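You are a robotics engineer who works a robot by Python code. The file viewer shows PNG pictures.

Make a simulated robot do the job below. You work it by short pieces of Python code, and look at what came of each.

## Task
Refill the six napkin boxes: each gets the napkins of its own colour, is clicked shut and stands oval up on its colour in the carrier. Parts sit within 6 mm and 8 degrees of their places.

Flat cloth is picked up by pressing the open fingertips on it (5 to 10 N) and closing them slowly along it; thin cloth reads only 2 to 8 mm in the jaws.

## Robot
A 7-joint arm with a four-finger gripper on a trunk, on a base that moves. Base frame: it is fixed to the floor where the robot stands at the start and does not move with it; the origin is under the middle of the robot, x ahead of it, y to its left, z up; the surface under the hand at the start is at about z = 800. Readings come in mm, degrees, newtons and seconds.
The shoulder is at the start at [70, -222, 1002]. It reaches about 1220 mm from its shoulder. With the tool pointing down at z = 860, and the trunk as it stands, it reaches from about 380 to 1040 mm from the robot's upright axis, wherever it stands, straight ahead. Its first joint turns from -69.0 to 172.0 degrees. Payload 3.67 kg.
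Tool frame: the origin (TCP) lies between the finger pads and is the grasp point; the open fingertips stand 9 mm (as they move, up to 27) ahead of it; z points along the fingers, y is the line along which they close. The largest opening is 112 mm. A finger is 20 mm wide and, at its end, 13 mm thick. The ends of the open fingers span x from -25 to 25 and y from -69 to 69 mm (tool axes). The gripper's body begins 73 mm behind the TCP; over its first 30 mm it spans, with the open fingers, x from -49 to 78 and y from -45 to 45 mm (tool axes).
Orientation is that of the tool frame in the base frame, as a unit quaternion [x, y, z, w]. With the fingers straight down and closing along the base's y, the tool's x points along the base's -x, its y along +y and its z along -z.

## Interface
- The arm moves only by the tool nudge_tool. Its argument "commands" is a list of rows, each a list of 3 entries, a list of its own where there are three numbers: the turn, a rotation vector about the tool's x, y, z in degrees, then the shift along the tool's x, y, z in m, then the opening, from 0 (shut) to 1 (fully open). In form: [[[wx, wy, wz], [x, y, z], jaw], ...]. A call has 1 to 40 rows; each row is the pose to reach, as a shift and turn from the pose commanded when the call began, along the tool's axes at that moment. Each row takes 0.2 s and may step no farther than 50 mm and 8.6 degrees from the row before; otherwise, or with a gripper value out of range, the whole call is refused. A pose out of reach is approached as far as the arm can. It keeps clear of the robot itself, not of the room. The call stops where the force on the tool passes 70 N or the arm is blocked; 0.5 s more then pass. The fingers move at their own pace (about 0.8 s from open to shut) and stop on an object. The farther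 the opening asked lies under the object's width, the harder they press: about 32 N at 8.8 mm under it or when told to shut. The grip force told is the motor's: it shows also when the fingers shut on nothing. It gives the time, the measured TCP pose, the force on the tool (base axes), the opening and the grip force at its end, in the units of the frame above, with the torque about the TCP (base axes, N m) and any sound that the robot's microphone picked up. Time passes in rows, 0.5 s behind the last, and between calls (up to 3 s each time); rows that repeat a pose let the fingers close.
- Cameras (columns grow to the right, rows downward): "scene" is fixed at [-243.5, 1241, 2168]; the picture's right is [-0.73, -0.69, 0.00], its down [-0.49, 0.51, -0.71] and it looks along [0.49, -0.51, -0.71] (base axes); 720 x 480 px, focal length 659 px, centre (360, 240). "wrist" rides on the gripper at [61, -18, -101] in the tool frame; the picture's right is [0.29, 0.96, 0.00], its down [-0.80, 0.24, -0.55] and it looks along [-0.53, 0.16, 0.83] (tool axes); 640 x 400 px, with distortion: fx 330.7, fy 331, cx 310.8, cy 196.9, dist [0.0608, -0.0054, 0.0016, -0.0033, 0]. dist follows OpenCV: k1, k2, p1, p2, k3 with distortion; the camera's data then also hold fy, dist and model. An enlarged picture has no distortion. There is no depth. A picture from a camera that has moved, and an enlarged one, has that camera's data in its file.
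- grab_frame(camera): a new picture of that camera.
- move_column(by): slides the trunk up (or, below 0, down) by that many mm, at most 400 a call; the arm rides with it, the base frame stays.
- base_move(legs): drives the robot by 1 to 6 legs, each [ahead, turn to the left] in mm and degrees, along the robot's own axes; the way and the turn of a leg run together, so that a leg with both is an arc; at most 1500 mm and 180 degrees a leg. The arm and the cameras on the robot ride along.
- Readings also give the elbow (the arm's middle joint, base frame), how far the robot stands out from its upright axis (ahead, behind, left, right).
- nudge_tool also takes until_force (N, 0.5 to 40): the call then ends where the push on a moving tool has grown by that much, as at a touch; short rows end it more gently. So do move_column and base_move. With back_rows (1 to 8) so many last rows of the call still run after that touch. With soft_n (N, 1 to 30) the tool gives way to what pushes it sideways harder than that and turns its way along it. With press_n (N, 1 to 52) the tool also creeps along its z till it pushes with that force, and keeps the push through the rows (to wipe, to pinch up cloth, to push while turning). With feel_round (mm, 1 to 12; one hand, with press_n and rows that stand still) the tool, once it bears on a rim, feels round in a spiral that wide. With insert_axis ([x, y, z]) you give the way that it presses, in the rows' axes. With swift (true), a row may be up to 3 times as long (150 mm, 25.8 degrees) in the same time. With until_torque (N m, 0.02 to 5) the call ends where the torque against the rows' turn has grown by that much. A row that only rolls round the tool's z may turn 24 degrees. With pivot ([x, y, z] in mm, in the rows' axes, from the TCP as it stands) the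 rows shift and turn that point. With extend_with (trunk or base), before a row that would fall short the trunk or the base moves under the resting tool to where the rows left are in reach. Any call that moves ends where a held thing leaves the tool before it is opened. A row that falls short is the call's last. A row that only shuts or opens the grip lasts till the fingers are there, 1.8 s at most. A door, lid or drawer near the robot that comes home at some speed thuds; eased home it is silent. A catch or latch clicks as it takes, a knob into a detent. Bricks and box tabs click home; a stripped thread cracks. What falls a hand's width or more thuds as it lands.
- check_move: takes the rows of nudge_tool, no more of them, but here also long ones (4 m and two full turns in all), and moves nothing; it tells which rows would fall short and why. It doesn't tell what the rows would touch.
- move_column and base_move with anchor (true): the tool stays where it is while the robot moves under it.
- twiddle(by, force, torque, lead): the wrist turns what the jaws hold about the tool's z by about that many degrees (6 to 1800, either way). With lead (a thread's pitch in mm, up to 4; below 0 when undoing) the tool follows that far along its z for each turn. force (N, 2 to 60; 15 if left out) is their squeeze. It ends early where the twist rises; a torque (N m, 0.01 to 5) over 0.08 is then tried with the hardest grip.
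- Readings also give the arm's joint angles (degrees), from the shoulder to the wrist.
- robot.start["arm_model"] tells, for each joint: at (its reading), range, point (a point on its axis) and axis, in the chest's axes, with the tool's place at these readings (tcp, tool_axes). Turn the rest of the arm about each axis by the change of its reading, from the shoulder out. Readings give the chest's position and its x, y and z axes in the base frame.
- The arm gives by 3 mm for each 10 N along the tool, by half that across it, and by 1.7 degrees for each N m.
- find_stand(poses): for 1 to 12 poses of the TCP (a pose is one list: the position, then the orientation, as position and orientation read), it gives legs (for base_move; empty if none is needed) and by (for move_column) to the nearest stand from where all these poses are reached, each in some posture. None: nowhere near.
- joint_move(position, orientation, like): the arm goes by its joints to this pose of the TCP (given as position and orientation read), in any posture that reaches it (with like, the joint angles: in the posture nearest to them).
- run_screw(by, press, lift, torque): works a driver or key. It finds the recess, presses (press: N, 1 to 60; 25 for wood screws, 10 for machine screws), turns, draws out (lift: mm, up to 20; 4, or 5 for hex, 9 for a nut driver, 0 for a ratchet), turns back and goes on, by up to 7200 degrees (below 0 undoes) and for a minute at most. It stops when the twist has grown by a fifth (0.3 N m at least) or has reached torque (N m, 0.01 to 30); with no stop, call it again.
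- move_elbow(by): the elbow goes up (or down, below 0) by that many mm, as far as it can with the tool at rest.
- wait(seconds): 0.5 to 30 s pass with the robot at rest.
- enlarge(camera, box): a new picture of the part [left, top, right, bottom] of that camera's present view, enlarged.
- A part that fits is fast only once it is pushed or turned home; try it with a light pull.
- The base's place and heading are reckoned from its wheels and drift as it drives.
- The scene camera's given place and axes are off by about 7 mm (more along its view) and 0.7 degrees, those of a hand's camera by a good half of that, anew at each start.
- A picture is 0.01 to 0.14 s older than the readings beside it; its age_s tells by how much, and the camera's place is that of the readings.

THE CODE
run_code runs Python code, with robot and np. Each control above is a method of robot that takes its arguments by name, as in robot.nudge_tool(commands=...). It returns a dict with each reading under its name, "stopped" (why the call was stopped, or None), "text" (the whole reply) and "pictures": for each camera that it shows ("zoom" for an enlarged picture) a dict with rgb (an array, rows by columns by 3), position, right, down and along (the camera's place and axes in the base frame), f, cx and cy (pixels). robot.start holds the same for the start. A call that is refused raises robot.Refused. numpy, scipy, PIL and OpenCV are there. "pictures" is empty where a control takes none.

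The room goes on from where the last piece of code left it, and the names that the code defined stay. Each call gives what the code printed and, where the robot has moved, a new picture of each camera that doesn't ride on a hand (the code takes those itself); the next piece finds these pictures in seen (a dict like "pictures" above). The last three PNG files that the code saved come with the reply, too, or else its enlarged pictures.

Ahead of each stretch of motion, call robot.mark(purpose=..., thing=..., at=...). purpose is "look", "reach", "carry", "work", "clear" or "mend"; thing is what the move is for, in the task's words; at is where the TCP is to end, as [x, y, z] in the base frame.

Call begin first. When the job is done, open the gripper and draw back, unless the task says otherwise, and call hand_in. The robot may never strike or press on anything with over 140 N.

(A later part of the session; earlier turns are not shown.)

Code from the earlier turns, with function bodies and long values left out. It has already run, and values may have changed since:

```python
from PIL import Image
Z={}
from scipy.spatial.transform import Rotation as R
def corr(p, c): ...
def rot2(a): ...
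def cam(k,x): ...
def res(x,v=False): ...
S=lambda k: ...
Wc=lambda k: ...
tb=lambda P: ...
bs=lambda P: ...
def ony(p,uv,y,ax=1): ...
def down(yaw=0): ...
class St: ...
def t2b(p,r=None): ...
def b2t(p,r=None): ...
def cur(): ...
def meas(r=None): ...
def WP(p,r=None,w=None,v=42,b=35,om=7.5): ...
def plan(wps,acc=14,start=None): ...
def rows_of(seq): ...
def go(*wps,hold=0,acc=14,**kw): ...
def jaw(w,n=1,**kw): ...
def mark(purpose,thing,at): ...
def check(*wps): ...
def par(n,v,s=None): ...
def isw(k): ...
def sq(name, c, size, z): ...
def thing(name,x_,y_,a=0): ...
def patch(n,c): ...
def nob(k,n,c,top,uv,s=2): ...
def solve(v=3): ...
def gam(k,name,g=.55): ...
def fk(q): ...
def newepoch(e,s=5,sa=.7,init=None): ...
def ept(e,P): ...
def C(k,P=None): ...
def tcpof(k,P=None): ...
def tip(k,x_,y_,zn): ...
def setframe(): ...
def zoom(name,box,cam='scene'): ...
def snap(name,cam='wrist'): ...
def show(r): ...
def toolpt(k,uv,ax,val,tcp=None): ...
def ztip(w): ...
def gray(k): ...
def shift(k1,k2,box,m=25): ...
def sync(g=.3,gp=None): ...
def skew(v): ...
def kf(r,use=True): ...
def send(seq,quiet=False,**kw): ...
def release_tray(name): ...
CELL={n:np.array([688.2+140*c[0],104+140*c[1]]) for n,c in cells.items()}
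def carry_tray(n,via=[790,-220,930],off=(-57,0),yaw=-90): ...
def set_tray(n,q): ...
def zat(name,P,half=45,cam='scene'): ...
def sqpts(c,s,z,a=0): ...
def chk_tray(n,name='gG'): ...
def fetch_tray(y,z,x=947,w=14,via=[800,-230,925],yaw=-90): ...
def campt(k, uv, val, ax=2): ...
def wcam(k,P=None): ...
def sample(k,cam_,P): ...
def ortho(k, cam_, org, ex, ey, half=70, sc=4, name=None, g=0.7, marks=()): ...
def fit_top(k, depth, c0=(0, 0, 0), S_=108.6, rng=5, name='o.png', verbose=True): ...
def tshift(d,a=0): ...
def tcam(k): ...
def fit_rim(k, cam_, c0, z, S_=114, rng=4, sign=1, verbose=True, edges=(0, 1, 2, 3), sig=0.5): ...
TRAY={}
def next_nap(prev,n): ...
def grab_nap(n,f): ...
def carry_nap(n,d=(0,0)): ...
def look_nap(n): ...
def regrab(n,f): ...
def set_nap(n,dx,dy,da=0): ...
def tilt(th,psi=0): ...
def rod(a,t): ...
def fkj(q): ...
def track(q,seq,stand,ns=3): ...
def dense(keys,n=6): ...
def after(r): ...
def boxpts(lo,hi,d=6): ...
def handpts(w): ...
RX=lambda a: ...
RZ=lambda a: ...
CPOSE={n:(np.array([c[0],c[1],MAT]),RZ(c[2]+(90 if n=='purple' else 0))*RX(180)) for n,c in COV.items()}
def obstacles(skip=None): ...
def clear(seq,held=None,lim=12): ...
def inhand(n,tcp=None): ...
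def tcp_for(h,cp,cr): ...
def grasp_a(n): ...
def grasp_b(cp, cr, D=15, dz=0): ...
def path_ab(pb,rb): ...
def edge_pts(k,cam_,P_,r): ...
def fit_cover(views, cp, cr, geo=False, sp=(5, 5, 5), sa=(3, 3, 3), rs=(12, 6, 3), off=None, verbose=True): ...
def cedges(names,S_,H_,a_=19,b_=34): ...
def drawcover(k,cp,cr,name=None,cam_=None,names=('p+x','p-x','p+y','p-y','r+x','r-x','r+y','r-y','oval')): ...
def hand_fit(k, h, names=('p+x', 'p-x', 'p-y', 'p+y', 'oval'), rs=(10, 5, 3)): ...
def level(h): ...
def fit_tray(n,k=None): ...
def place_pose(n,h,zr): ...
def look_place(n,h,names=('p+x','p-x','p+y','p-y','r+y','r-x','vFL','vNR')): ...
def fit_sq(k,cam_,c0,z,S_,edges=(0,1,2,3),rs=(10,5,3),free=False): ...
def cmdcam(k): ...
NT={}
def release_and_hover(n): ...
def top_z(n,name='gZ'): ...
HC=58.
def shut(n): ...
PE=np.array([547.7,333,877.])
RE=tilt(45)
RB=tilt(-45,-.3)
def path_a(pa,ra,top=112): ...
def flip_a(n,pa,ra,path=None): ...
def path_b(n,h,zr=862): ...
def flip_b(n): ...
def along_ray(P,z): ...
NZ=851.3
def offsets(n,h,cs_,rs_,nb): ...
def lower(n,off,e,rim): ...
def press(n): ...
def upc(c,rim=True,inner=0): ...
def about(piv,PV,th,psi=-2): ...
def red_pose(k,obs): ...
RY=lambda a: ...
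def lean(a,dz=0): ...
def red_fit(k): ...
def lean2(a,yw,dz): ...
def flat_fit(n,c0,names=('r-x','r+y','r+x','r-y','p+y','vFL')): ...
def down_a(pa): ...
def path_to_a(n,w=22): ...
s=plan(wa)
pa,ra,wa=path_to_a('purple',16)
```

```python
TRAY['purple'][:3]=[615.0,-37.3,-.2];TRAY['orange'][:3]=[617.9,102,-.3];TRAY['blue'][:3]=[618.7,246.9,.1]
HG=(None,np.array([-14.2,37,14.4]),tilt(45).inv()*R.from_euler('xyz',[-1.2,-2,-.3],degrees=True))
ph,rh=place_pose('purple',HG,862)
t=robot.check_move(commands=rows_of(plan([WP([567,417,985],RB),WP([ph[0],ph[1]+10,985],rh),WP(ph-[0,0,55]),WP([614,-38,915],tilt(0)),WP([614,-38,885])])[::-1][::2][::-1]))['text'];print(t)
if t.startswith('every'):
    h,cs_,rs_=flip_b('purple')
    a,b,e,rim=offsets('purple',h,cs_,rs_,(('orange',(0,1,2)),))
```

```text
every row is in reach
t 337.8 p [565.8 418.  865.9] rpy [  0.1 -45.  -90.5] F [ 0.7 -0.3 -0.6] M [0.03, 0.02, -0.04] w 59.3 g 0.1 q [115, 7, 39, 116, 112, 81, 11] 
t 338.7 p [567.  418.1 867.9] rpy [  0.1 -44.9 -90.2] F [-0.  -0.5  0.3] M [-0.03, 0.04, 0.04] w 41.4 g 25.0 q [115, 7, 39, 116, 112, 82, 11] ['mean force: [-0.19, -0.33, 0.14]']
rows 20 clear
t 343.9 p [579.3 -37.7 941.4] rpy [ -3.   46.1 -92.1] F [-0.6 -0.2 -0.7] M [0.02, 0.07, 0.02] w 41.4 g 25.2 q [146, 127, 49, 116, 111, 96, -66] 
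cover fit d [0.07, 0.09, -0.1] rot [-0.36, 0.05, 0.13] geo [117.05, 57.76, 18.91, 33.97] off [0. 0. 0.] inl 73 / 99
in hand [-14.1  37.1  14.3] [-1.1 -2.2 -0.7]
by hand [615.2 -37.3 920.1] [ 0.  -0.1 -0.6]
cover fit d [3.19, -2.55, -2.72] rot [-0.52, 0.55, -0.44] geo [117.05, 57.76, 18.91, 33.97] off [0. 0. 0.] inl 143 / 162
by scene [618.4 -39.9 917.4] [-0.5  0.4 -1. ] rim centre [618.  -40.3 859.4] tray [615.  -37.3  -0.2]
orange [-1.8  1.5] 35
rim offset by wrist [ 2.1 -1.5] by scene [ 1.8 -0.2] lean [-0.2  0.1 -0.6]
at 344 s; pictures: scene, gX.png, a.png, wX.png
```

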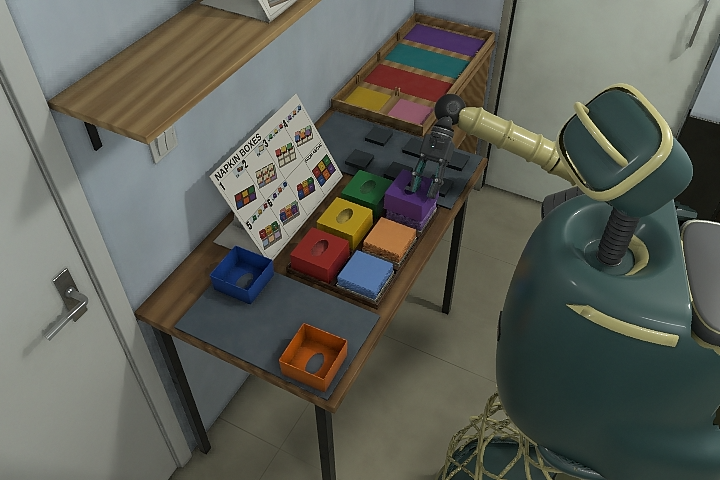

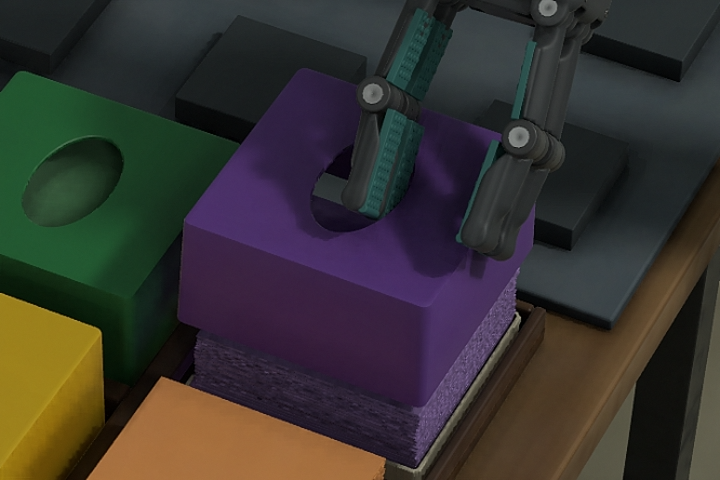

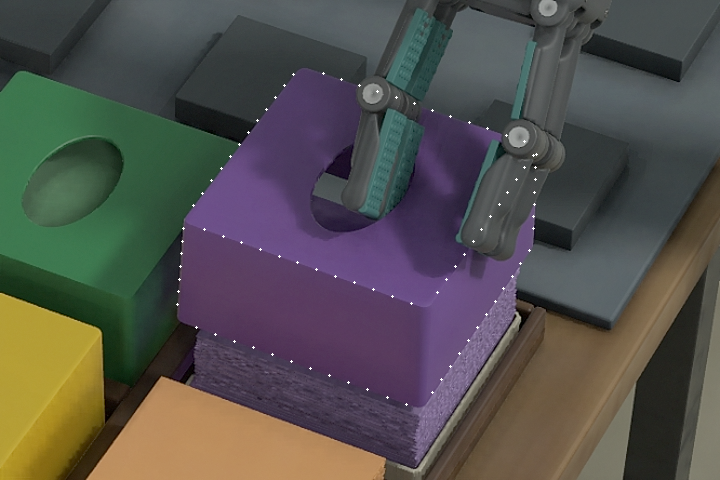

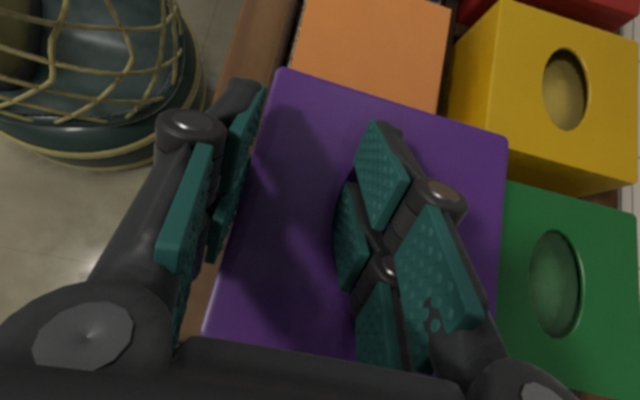

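```python
zr=lower('purple',np.array([1.0,-.9]),e,rim)
if zr<814.5:
    TRAY['purple'][0]+=1;r=press('purple')
```

```text
t 346.7 p [575.4 -36.6 898.3] rpy [ -2.6  46.6 -91.2] F [1.  0.3 0.8] M [0.1, 0.05, -0.01] w 41.4 g 25.2 q [145, 129, 45, 115, 109, 94, -70] ['stopped in row 11: the force on the tool changed by as much as was asked; the commanded pose now lies on the r']
rim z about 819.0
at 347 s; pictures: scene, gY.png
```

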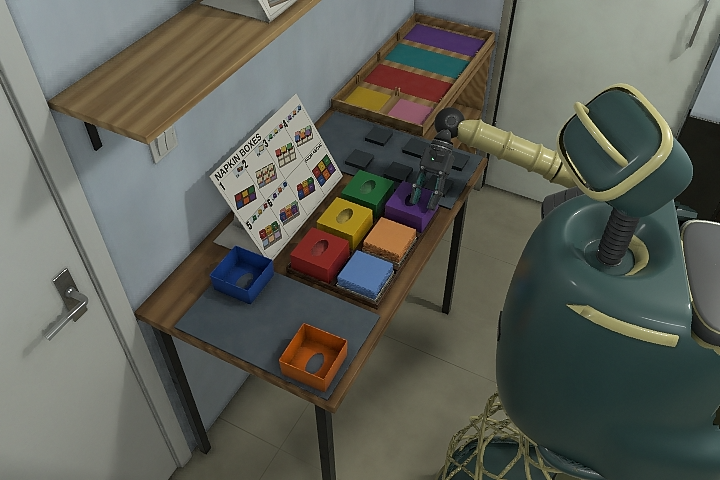

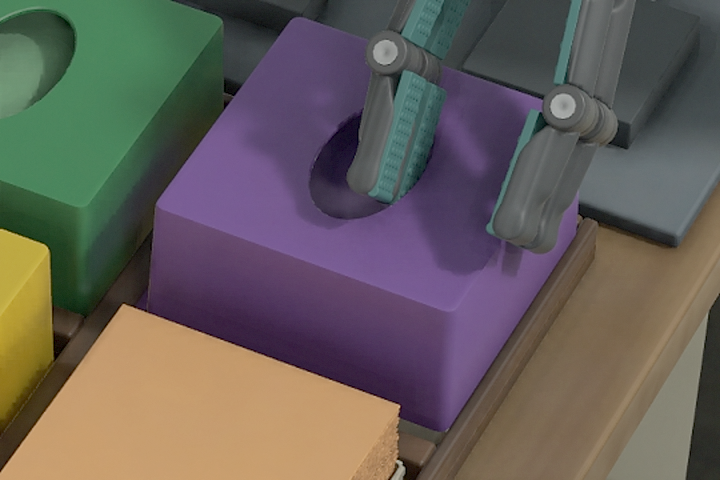

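```python
p,r_=cur();cp,cr=p+r_.apply(h[1]),r_*h[2]
cp2,cr2,_=fit_cover([('gY',tcam('gY'),['p+x','p-x','p+y','p-y','r+y','r-x','vFL','vNR'])],cp,cr,sp=(5,5,.3),sa=(2,2,2),rs=(12,6,3))
print(cp,cr2.as_euler('xyz',degrees=True))
for z in(875.5,877.5): print(z,along_ray(cp2,z)+cr2.apply([0,0,-HC]))
zat('a4',[556,20,820],half=14);gam('a4','a.png',.5)
ortho('a4',tcam('a4'),[560,20,817.5],np.array([0,-1.,0]),np.array([-1.,0,0]),half=25,sc=12,name='b.png',g=.5,marks=[[(-8,-25),(-8,25)],[(-25,5.8),(25,5.8)]])
zat('a5',[556,-95,820],half=14);gam('a5','c.png',.5)
```

```text
cover fit d [1.47, -2.56, -2.59] rot [-0.28, 0.24, -0.35] geo [117.05, 57.76, 18.91, 33.97] off [0. 0. 0.] inl 115 / 136
[613.8 -36.5 877. ] [-0.  -0.  -0.4]
875.5 [614.8 -38.1 817.5]
877.5 [614.  -36.  819.5]
at 347 s; pictures: b.png, a5.png, c.png
```

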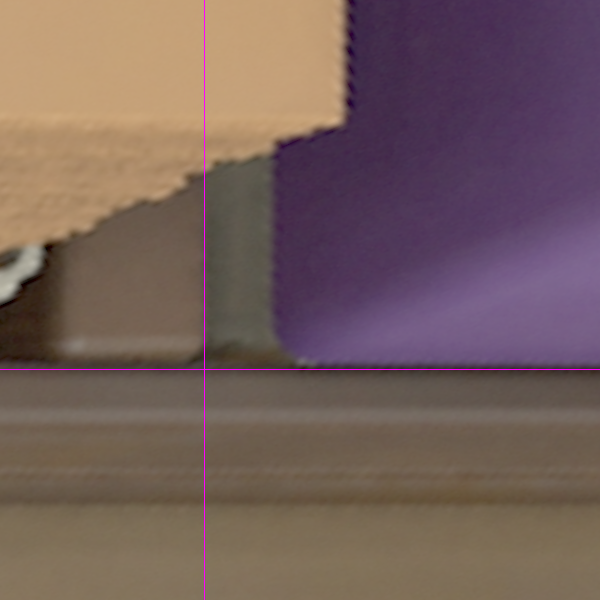

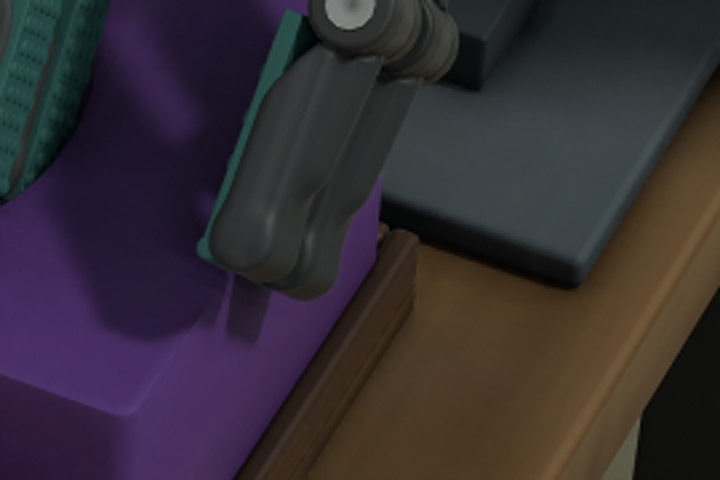

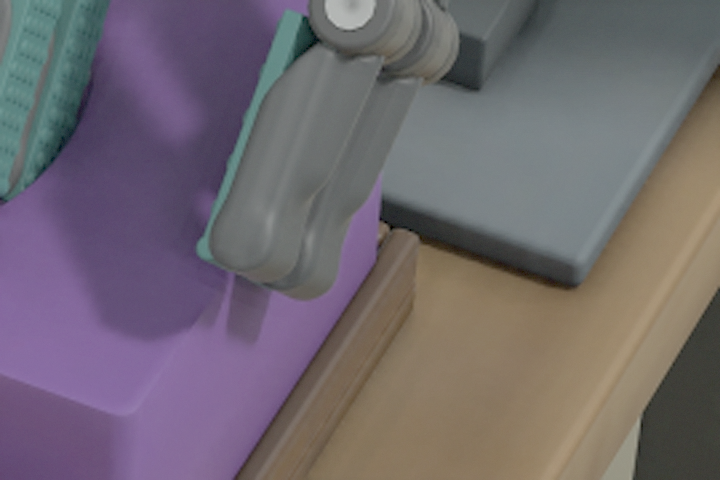

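```python
p,r_=cur();z0=p[2]
r=go(WP(p+[2.7,.5,.3],v=1.5,b=0),WP(p+[2.7,.5,-13],v=4),until_force=4);zr=819+cur()[0][2]-z0;print(zr)
if zr<814.5:
    TRAY['purple'][:2]+=[2.5,.5];r=press('purple')
else: zat('gY',[*TRAY['purple'][:2],835],half=45)
```

```text
t 348.2 p [579.9 -36.5 891. ] rpy [ -2.4  46.4 -91.2] F [ 0.8 -0.2 -0.4] M [-0.02, 0.04, 0.02] w 41.4 g 24.4 q [145, 128, 44, 115, 108, 94, -70] ['stopped in row 5: the force on the tool changed by as much as was asked; the commanded pose now lies on the ro']
811.7194484298429
t 351.5 p [616.7 -37.3 900.5] rpy [  0.   0. -90.] F [-0.2  0.9  0.1] M [-0.01, 0.03, 0.0] w 56.0 g 0.1 q [138, 107, 41, 126, 78, 95, -50] 
t 353.5 p [617.  -37.5 893.7] rpy [  0.2  -0.  -90. ] F [0.5 0.5 4.4] M [-0.01, 0.04, -0.01] w 56.0 g 0.0 q [138, 107, 40, 126, 78, 94, -50] ['heard: snap', 'stopped in row 6: the force on the tool changed by as much as was asked; the commanded pose now lies on the ro']
at 353 s; pictures: scene, gZ0.png, gZ2.png
```

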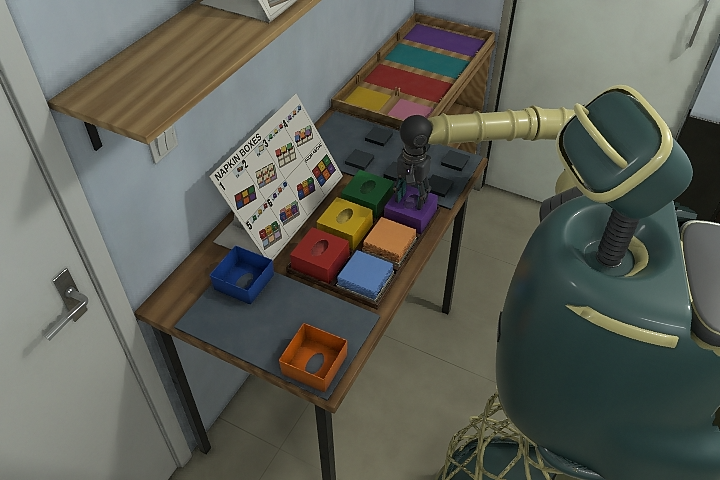

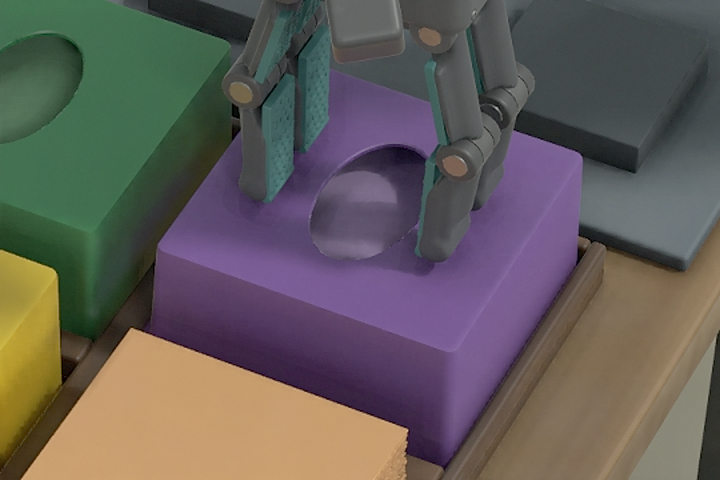

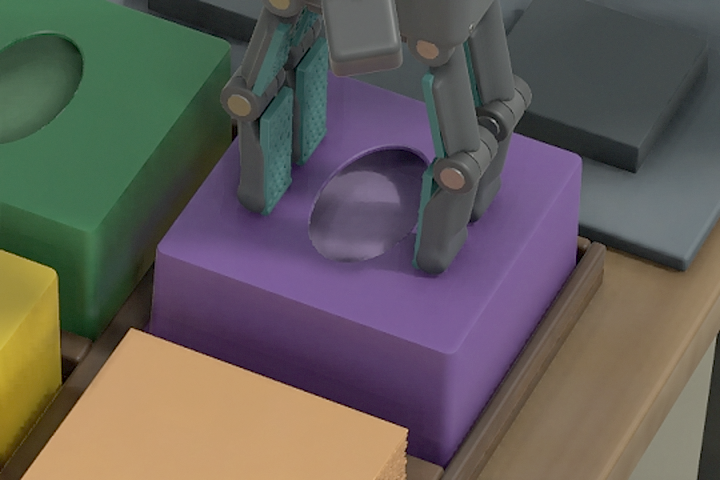

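```python
pa,ra,wa=path_to_a('orange',24);s=plan(wa);clear(s[1:]);clear(plan([WP(pa)],start=s[-1]))
pth=[WP(pa+[0,0,58],ra,v=22,b=30),WP(PE+[0,0,55],RE,b=25),WP(PE+[0,0,7],v=15)]
clear(plan(pth,start=(pa,ra,2)),inhand('orange',(pa,ra)),lim=20);check(*wa,WP(pa),*pth)
mark('reach','orange cover',pa);go(*wa)
snap('wS');drawcover('wS',*CPOSE['orange'],cam_=cmdcam('wS'))
```

```text
rows 17 clear
rows 4 finger-cover orange 10.2@2
rows 18 held-table 9.2@18
every row is in reach
t 358.1 p [548.9 541.7 915.2] rpy [  0.1 -45.  -88. ] F [ 0.2  0.4 -0.1] M [-0.0, -0.04, -0.06] w 23.6 g 0.0 q [110, 3, 54, 107, 114, 96, 13]
at 358 s; pictures: scene, wS.png
```

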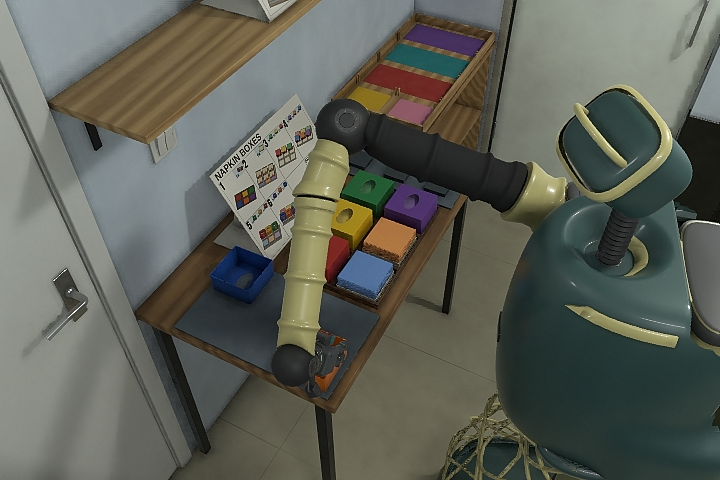

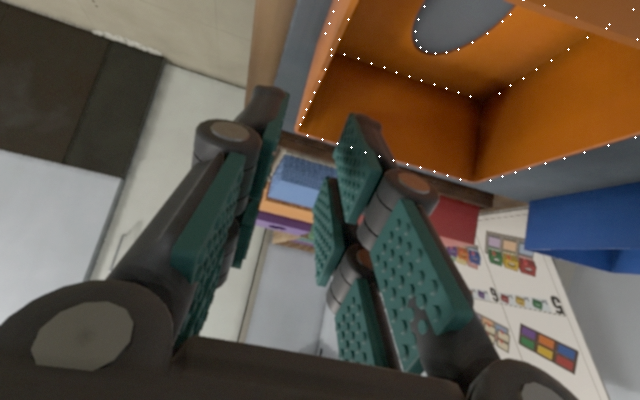

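```python
down_a(pa);flip_a('orange',pa,ra,pth)
```

```text
t 360.5 p [547.4 542.9 868.4] rpy [  0.1 -44.9 -88.2] F [-0.2 -0.8 -0.4] M [0.02, -0.01, -0.01] w 23.6 g 0.2 q [107, 2, 52, 105, 112, 93, 14] 
t 361.0 p [546.3 542.  871.3] rpy [  0.4 -44.9 -88.5] F [-1.3 -1.   1.4] M [-0.02, -0.16, -0.02] w 2.2 g 27.8 q [107, 2, 52, 105, 112, 93, 14] ['mean force: [-0.23, -0.35, 0.65]']
t 365.7 p [548.2 332.9 884.2] rpy [ -0.2  45.  -89.9] F [-1.1  0.1  0. ] M [-0.03, 0.06, 0.01] w 2.2 g 27.9 q [104, 77, 50, 138, 90, 27, -25] 
t 367.0 p [548.3 332.6 876. ] rpy [  0.2  45.1 -89.6] F [-0.3  0.6  2.7] M [0.0, -0.02, 0.04] w 2.2 g 27.0 q [104, 77, 50, 138, 90, 26, -25] ['stopped in row 4: the force on the tool changed by as much as was asked; the commanded pose now lies on the ro']
cover fit d [0.37, 1.88, -0.0] rot [-0.41, -0.03, 0.21] geo [117.05, 57.76, 18.91, 33.97] off [0. 0. 0.] inl 168 / 192
t 371.7 p [567.5 443.8 892.4] rpy [ -0.  -45.  -90.3] F [0.1 0.9 0.2] M [-0.02, 0.02, -0.02] w 59.2 g 0.2 q [110, 12, 49, 114, 109, 93, 14] 
cover fit d [-0.74, 1.34, 0.74] rot [-0.32, 0.07, -0.38] geo [117.05, 57.76, 18.91, 33.97] off [0. 0. 0.] inl 74 / 107
[604.4 396.5 867.2] [-1.6  0.1  1.5]
at 372 s; pictures: scene, gT.png, wU1.png, b.png
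```

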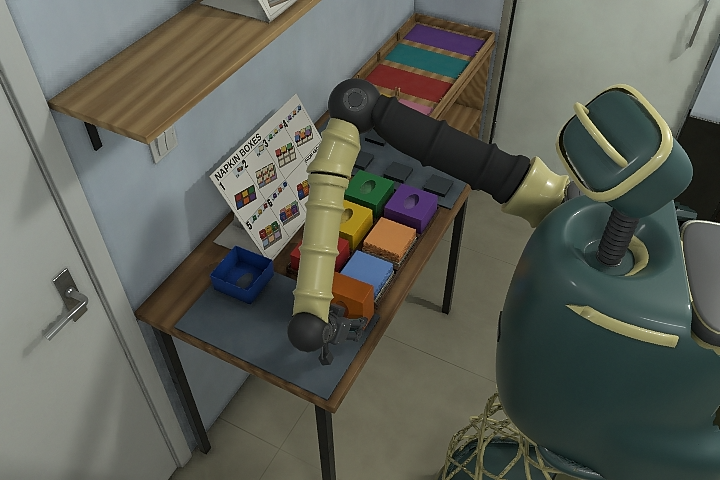

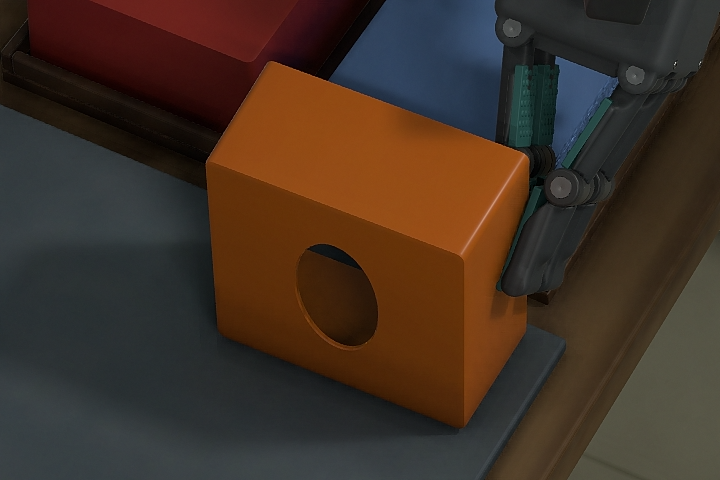

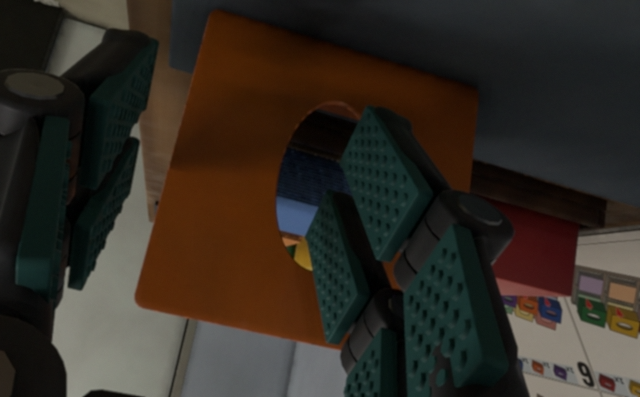

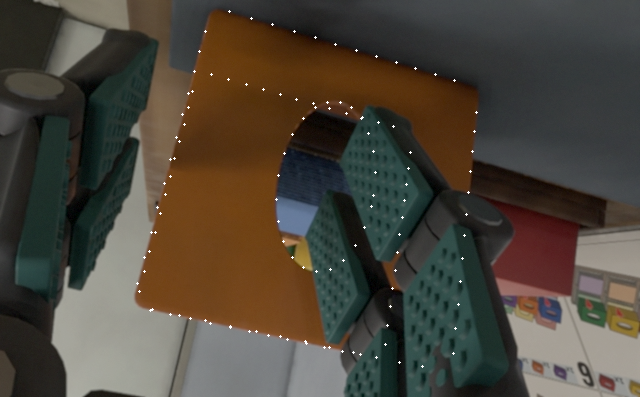

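```python
h,cs_,rs_=flip_b('orange')
a,b,e,rim=offsets('orange',h,cs_,rs_,(('blue',(0,1,2)),))
```

```text
t 373.1 p [568.2 417.3 866.5] rpy [ -0.  -45.  -90.3] F [-0.8  0.1  0.2] M [-0.01, -0.01, 0.02] w 59.2 g 0.2 q [109, 14, 46, 116, 106, 91, 14] 
t 374.2 p [568.7 417.6 866.3] rpy [ -0.3 -45.  -90. ] F [-1.1  0.5  0.5] M [-0.03, 0.07, -0.04] w 42.3 g 25.6 q [109, 14, 46, 116, 106, 91, 14] ['mean force: [-0.16, -0.06, 0.42]']
rows 20 clear
t 378.6 p [580.1 101.6 942.6] rpy [ -2.9  46.2 -92. ] F [-0.6 -0.2 -1.6] M [-0.02, 0.05, 0.01] w 42.3 g 25.5 q [130, 111, 46, 127, 116, 68, -59] 
cover fit d [0.06, -0.11, -0.9] rot [-0.29, 0.08, -0.93] geo [117.05, 57.76, 18.91, 33.97] off [0. 0. 0.] inl 75 / 99
in hand [-14.1  36.9  13.5] [-1.1 -2.9  0.1]
by hand [617.7 101.4 920.9] [ 0.1 -0.9  0.1]
cover fit d [3.04, -4.02, -3.05] rot [-0.34, 0.31, -0.39] geo [117.05, 57.76, 18.91, 33.97] off [0. 0. 0.] inl 146 / 161
by scene [620.7  97.4 917.8] [-0.3 -0.6 -0.3] rim centre [621.3  97.1 859.8] tray [617.9 102.   -0.3]
blue [-1.4 -0.1] 35
rim offset by wrist [ 2.1 -0.4] by scene [ 2.1 -2. ] lean [-0.1 -0.7  0.2]
at 379 s; pictures: scene, gX.png, a.png, wX.png
```

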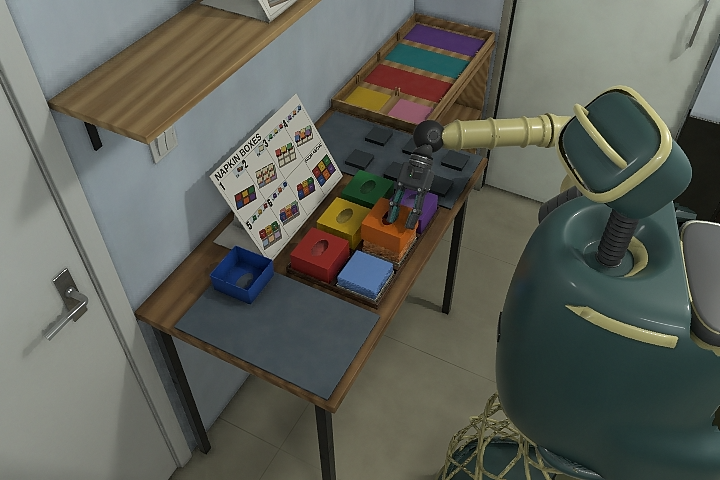

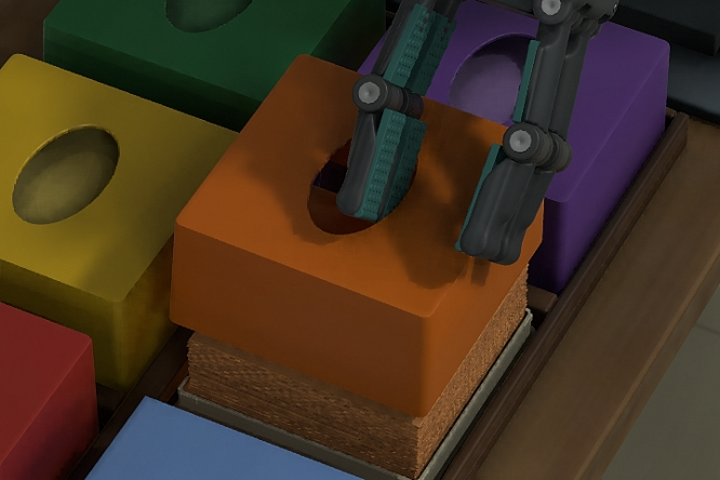

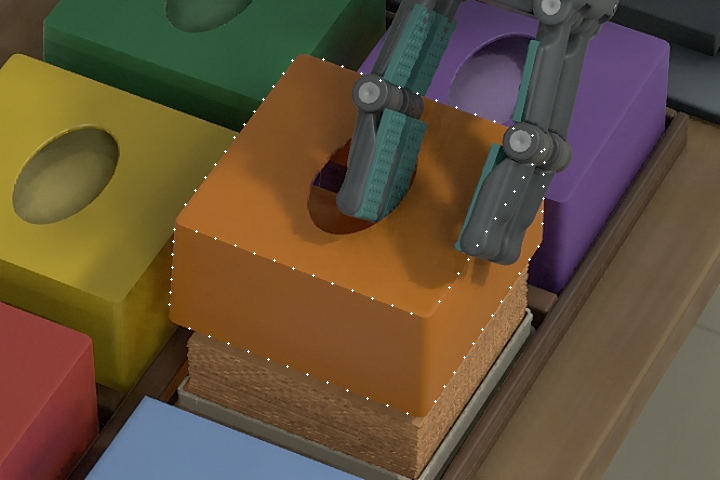

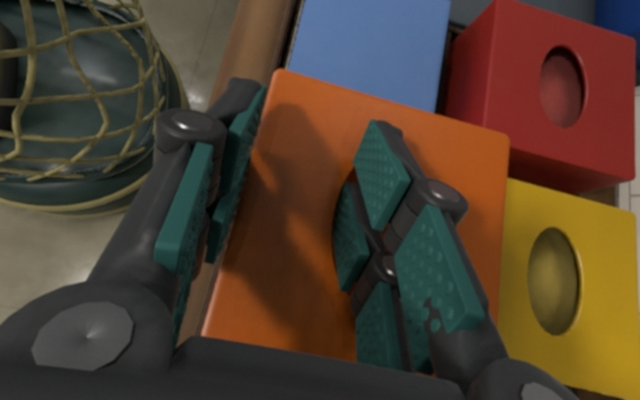

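```python
zr=lower('orange',np.array([1.3,-1.7]),e,rim)
if zr<814.5: r=press('orange')
```

```text
t 381.3 p [581.5 102.4 899.8] rpy [ -4.1  46.4 -92.9] F [-0.4  0.1 -1. ] M [-0.0, 0.03, -0.01] w 42.3 g 24.9 q [130, 110, 41, 126, 114, 65, -62] ['stopped in row 11: the force on the tool changed by as much as was asked; the commanded pose now lies on the r']
rim z about 820.5
at 381 s; pictures: scene, gY.png
```

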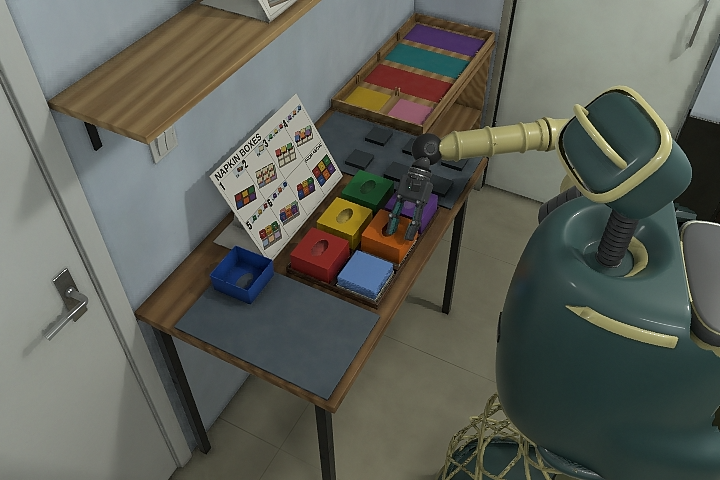

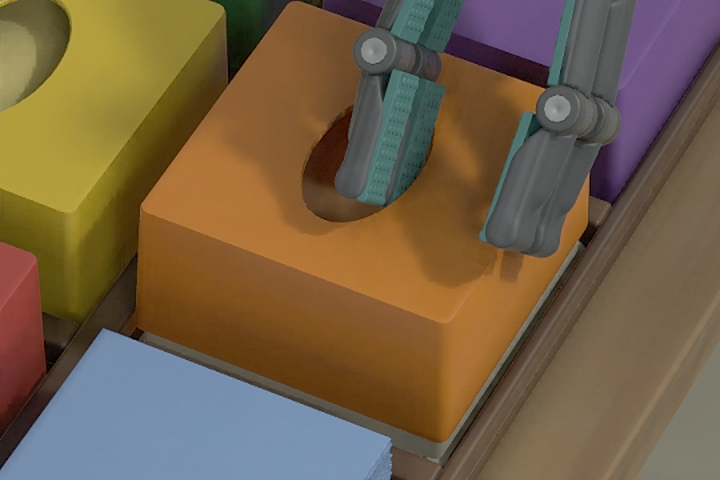

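```python
def stuck_look(n,h):
    p,r_=cur();cp,cr=p+r_.apply(h[1]),r_*h[2]
    cp2,cr2,_=fit_cover([('gY',tcam('gY'),['p+x','p-x','p+y','p-y','r+y','r-x','vFL','vNR'])],cp,cr,sp=(5,5,.3),sa=(2,2,2),rs=(12,6,3))
    print(cp,cr2.as_euler('xyz',degrees=True),'tray',TRAY[n][:3],'cell',CELL[n])
    for z in(875.5,877,878.5): print(z,along_ray(cp2,z)+cr2.apply([0,0,-HC]))
    c=TRAY[n]
    zat('a4',[c[0]-58,c[1]+58,818],half=12);gam('a4','a.png',.55);zat('a5',[c[0]-58,c[1]-58,818],half=12);gam('a5','b.png',.55);zat('a6',[c[0]+58,c[1]+58,818],half=12);gam('a6','c.png',.55)
    Image.fromarray(np.vstack([np.hstack([np.array(Image.open(f))[60:420,180:540] for f in('c.png','a.png','b.png')])])).save('o.png')
stuck_look('orange',h)
zoom('wW',[170,0,530,340],'wrist');h2=hand_fit('wW',h);print('in hand',h2[1],level(h2));Image.open('o.png').save('o2.png')
```

```text
cover fit d [-3.83, 8.29, 10.01] rot [0.26, -0.05, 0.24] geo [117.05, 57.76, 18.91, 33.97] off [0. 0. 0.] inl 100 / 163
[617.2 103.  878.5] [ 0.4 -0.2  0.1] tray [617.9 102.   -0.3] cell [618.2 104. ]
875.5 [618.8  99.9 817.5]
877 [618.2 101.3 819. ]
878.5 [617.6 102.7 820.5]
cover fit d [0.5, 0.01, -0.15] rot [0.05, -0.31, 0.22] geo [117.05, 57.76, 18.91, 33.97] off [0. 0. 0.] inl 76 / 98
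in hand [-13.6  36.9  13.4] [-1.4 -2.7  0. ]
at 381 s; pictures: wW.png, b.png, o2.png
```

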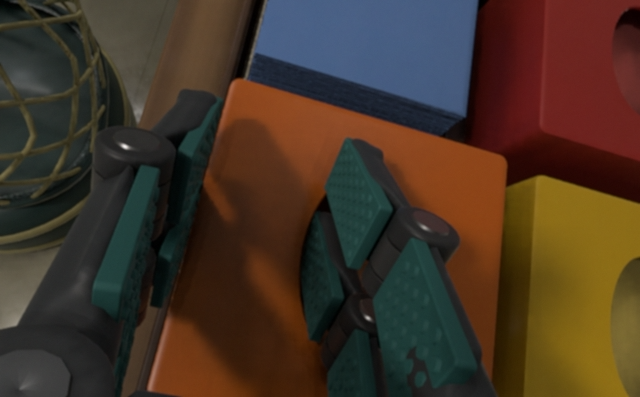

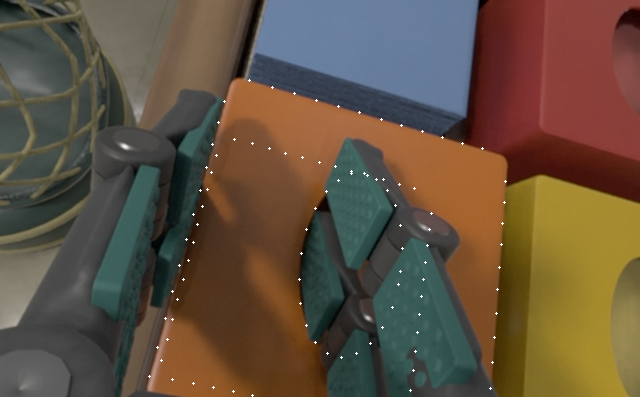

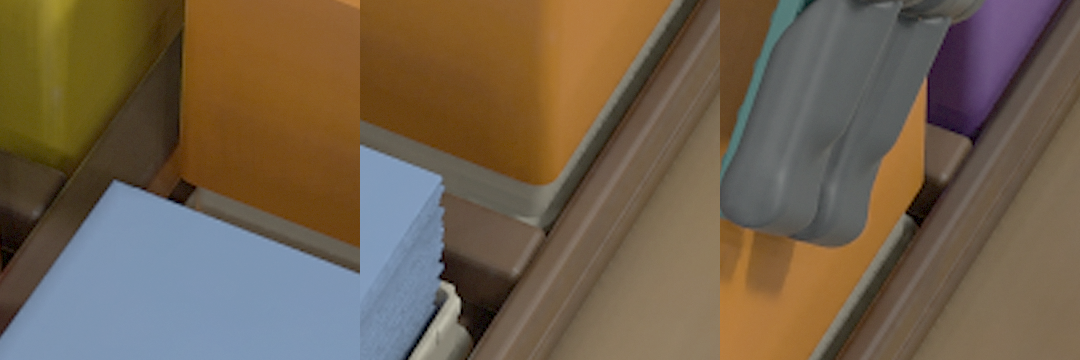

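```python
ims=[]
for k in('gX','gY'):
    v=ortho(k,tcam(k),[575,145,808.5],np.array([0,-1.,0]),np.array([-1.,0,0]),half=28,sc=9,name='o.png',g=.55,marks=[[(-17.5,-28),(-17.5,17.6),(28,17.6)]]);ims.append(np.array(Image.open('o.png')))
Image.fromarray(np.hstack(ims)).save('o.png')
snap('wX');f,i=fit_sq('wX',cmdcam('wX'),NT['blue'],NZ,108.8,edges=(0,1,3),rs=(7,4,2));print(f[:2]-NT['blue'][:2],i)
p,r_=cur();print((p+r_.apply(h[1]))+(r_*h[2]).apply([0,0,-HC]))
```

```text
[-0.1  2.4] 45
[617.3 103.2 820.5]
at 381 s; pictures: o.png, wX.png
```

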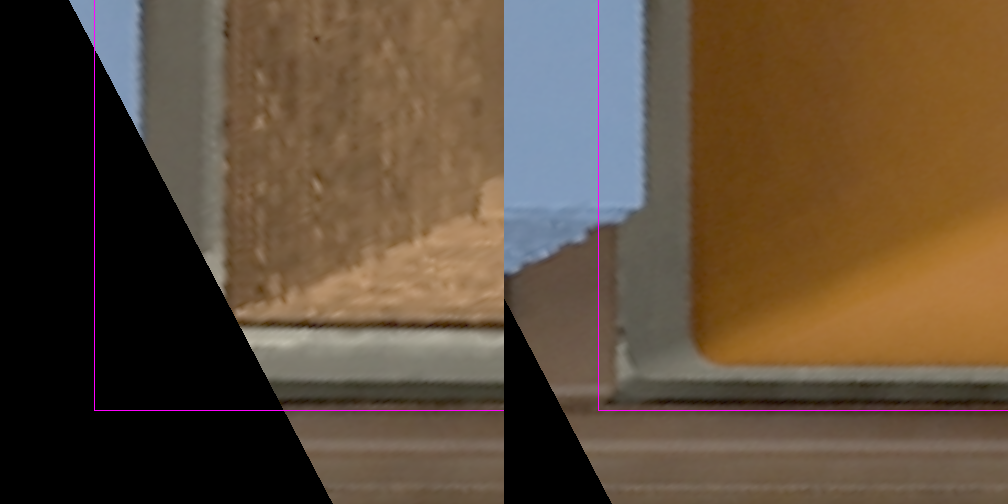

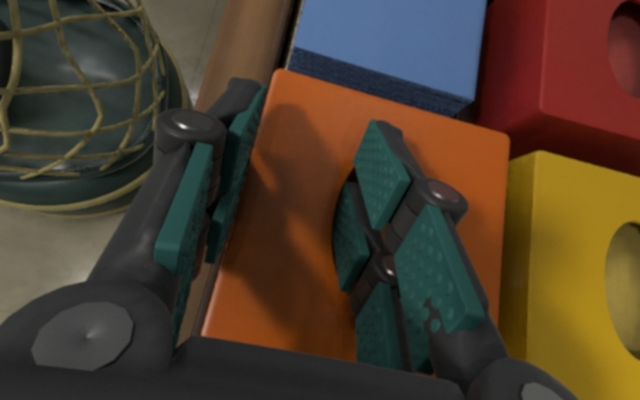

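```python
p,r_=cur();z0=p[2]
r=go(WP(p+[-.3,1.6,.5],v=1.2,b=0),WP(p+[-.3,1.6,-14],v=4),until_force=4);zr=820.5+cur()[0][2]-z0;print(zr)
if zr<814.5: r=press('orange')
else: zat('gY',[*TRAY['orange'][:2],835],half=45);stuck_look('orange',h)
```

```text
t 382.4 p [581.3 104.  898.7] rpy [ -4.1  46.4 -92.9] F [-0.1 -0.8 -0.4] M [-0.02, -0.03, 0.01] w 42.3 g 25.3 q [130, 110, 41, 126, 114, 65, -62] ['stopped in row 3: the force on the tool changed by as much as was asked; the commanded pose now lies on the ro']
819.4085415611618
cover fit d [-6.1, 14.05, 17.23] rot [0.42, -0.26, 0.31] geo [117.05, 57.76, 18.91, 33.97] off [0. 0. 0.] inl 123 / 160
[616.9 104.5 877.4] [ 0.6 -0.4  0.2] tray [617.9 102.   -0.3] cell [618.2 104. ]
875.5 [619.  101.9 817.5]
877 [618.4 103.3 819. ]
878.5 [617.8 104.6 820.5]
at 382 s; pictures: scene, a6.png, c.png, o.png
```

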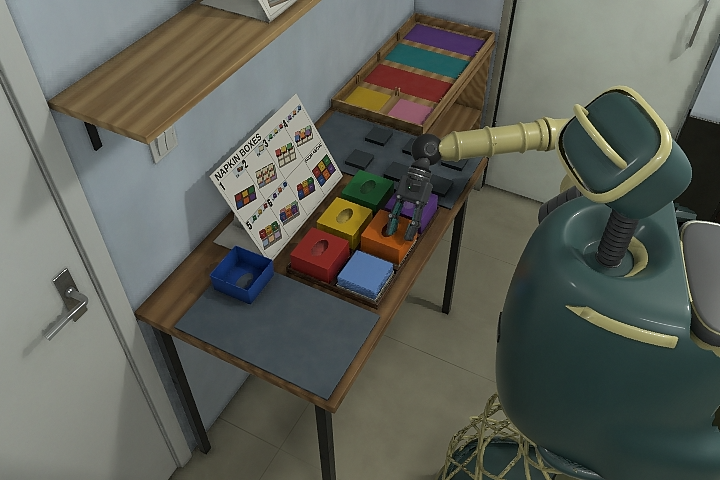

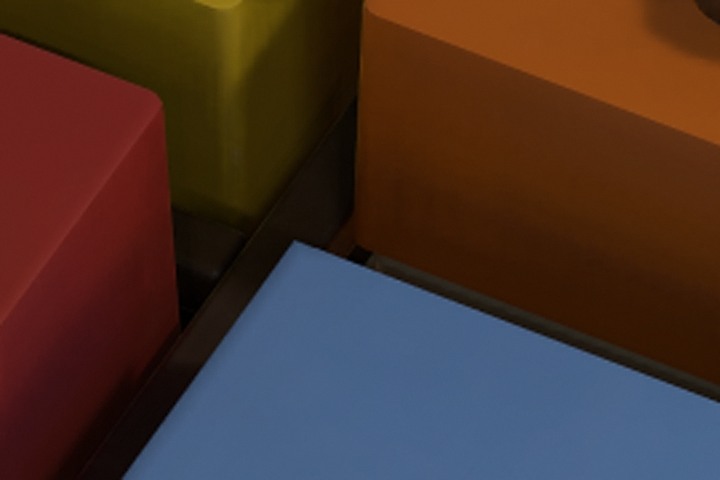

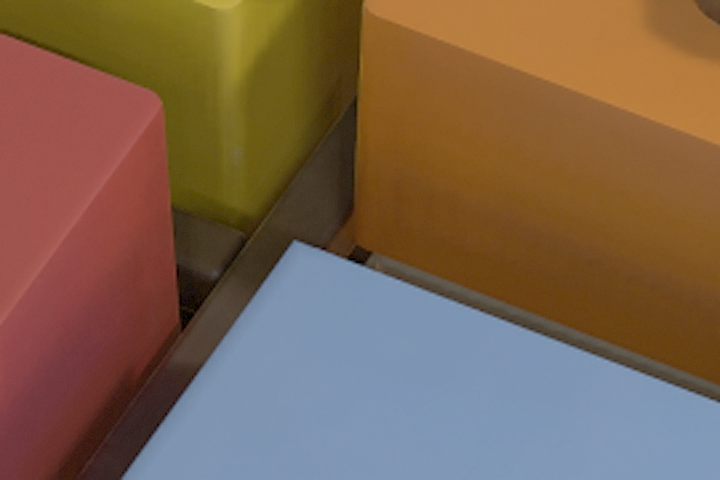

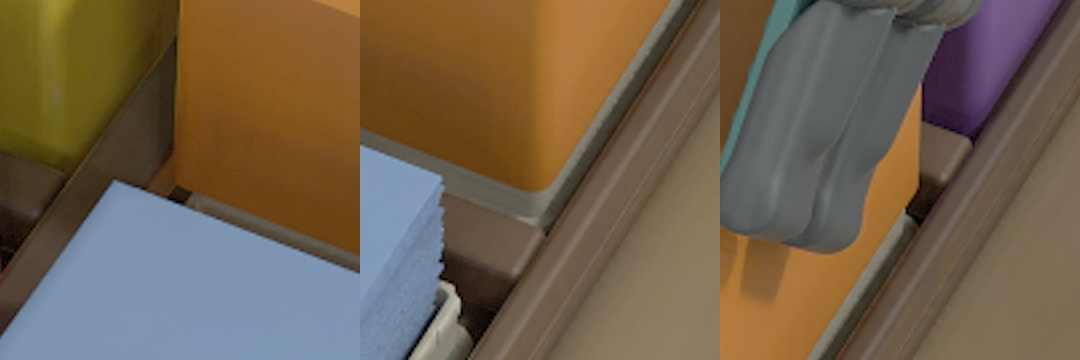

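```python
p,r_=cur();z0=p[2];Z['gY0']=Z['gY']
r=go(WP(p+[.2,-.8,-.8],v=1,b=0),WP(p+[.4,-2.9,-1.2],v=1,b=0),WP(p+[.4,-2.9,-13],v=4),until_force=5);zr=819.4+cur()[0][2]-z0;print(zr)
if zr<814.5: r=press('orange')
else: zat('gY',[*TRAY['orange'][:2],835],half=45);stuck_look('orange',h)
```

```text
t 384.3 p [581.5 101.4 891.3] rpy [ -3.9  46.5 -92.6] F [-0.4  0.9  1.4] M [0.08, -0.06, 0.02] w 42.3 g 25.3 q [130, 110, 40, 125, 114, 64, -63] ['stopped in row 6: the force on the tool changed by as much as was asked; the commanded pose now lies on the ro']
812.0031105008803
t 387.6 p [618.  101.9 900. ] rpy [  0.    0.2 -89.7] F [ 0.6 -0.5 -0.3] M [0.01, -0.0, 0.05] w 56.2 g 0.1 q [124, 86, 45, 131, 84, 80, -30] 
t 389.5 p [618.6 101.1 893.7] rpy [  0.1   0.1 -89.7] F [ 1.6 -1.8  3.3] M [-0.02, 0.02, 0.06] w 56.2 g 0.1 q [124, 86, 44, 131, 83, 79, -30] ['heard: snap', 'stopped in row 6: the force on the tool changed by as much as was asked; the commanded pose now lies on the ro']
at 390 s; pictures: scene, gZ0.png, gZ2.png
```

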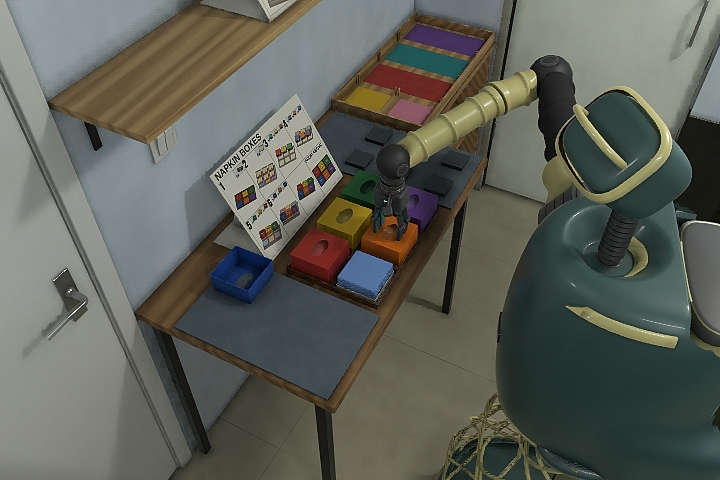

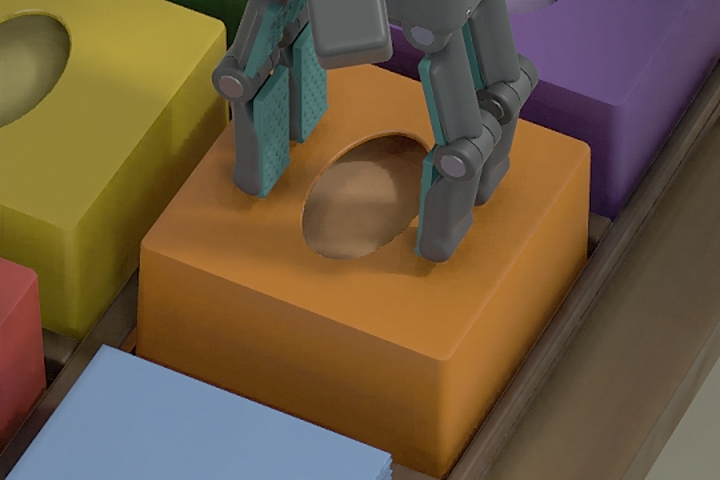

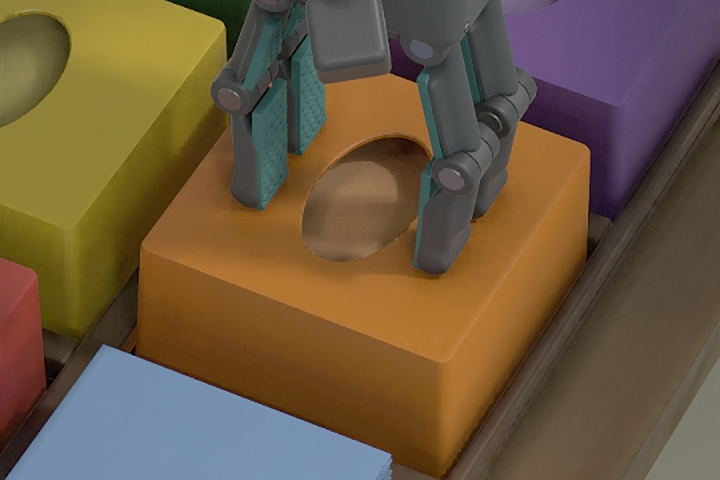

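```python
print(cur(), CPOSE['blue'], TRAY['blue'], PE, HG)
```

```text
(array([617. , 101. , 893.7]), Rotation.from_matrix(array([[-0.,  1., -0.],
                            [ 1.,  0.,  0.],
                            [ 0., -0., -1.]]))) (array([907. , 398.8, 806.5]), Rotation.from_matrix(array([[ 1.,  0.,  0.],
                            [ 0., -1., -0.],
                            [ 0.,  0., -1.]]))) [618.7 246.9   0.1 113.6 113.5] [547.7 333.  877. ] (None, array([-14.2,  37. ,  14.4]), Rotation.from_matrix(array([[ 0. ,  0.7,  0.7],
                            [ 1. ,  0. , -0. ],
                            [-0. ,  0.7, -0.7]])))
at 390 s; pictures: none, as the robot has not moved
```

```python
pa,ra,wa=path_to_a('blue',24); print(pa, ra.as_euler('xyz',degrees=True), RE.as_euler('xyz',degrees=True))
s=plan(wa); clear(s[1:]); clear(plan([WP(pa)],start=s[-1]))
for pth in (path_a(pa,ra), [WP(pa+[0,0,58],ra,v=22,b=30),WP(PE+[0,0,55],RE,b=25),WP(PE+[0,0,7],v=15)]):
    clear(plan(pth,start=(pa,ra,2)),inhand('blue',(pa,ra)),lim=20)
zat('g0',[760,330,820],half=150)
```

```text
[847.5 407.8 871.5] [180.  45.  91.] [180. -45.  90.]
rows 13 clear
rows 4 finger-cover blue 10.2@4
rows 22 held-table 9.2@22
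rows 18 held-table 9.2@18
at 390 s; pictures: g0.png
```

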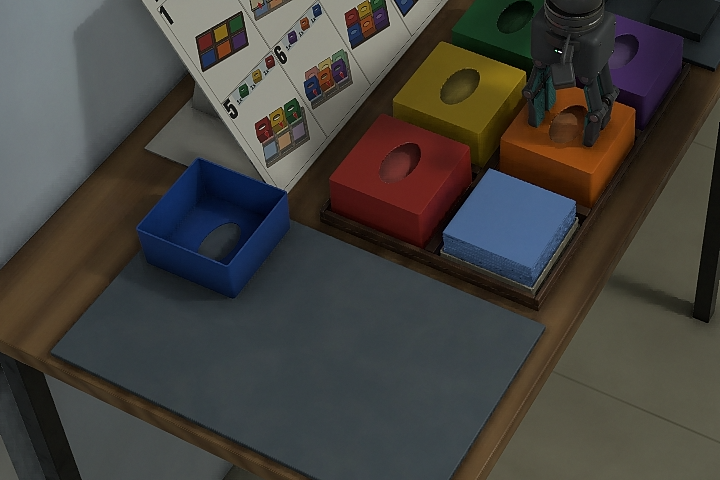

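```python
pth=[WP(pa+[0,0,58],ra,v=22,b=30),WP(PE+[0,0,55],RE,b=25),WP(PE+[0,0,7],v=15)]
print(check(*wa,WP(pa),*pth))
```

```text
every row is in reach
None
at 390 s; pictures: scene
```

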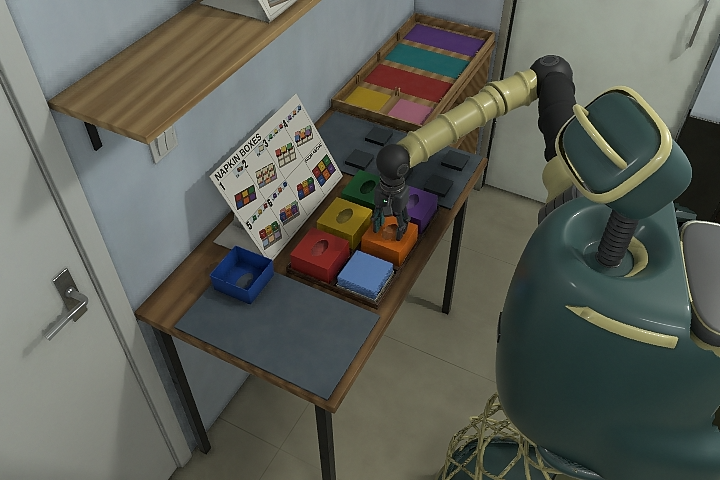

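```python
mark('reach','blue cover',pa); go(*wa); snap('wS'); drawcover('wS',*CPOSE['blue'],cam_=cmdcam('wS'))
```

```text
t 393.1 p [848.4 409.7 912.4] rpy [ -0.  -45.  -88.7] F [0.2 0.5 0.4] M [0.0, 0.0, 0.01] w 23.6 g 0.1 q [106, 18, 48, 83, 97, 100, -20]
at 393 s; pictures: scene, wS.png
```

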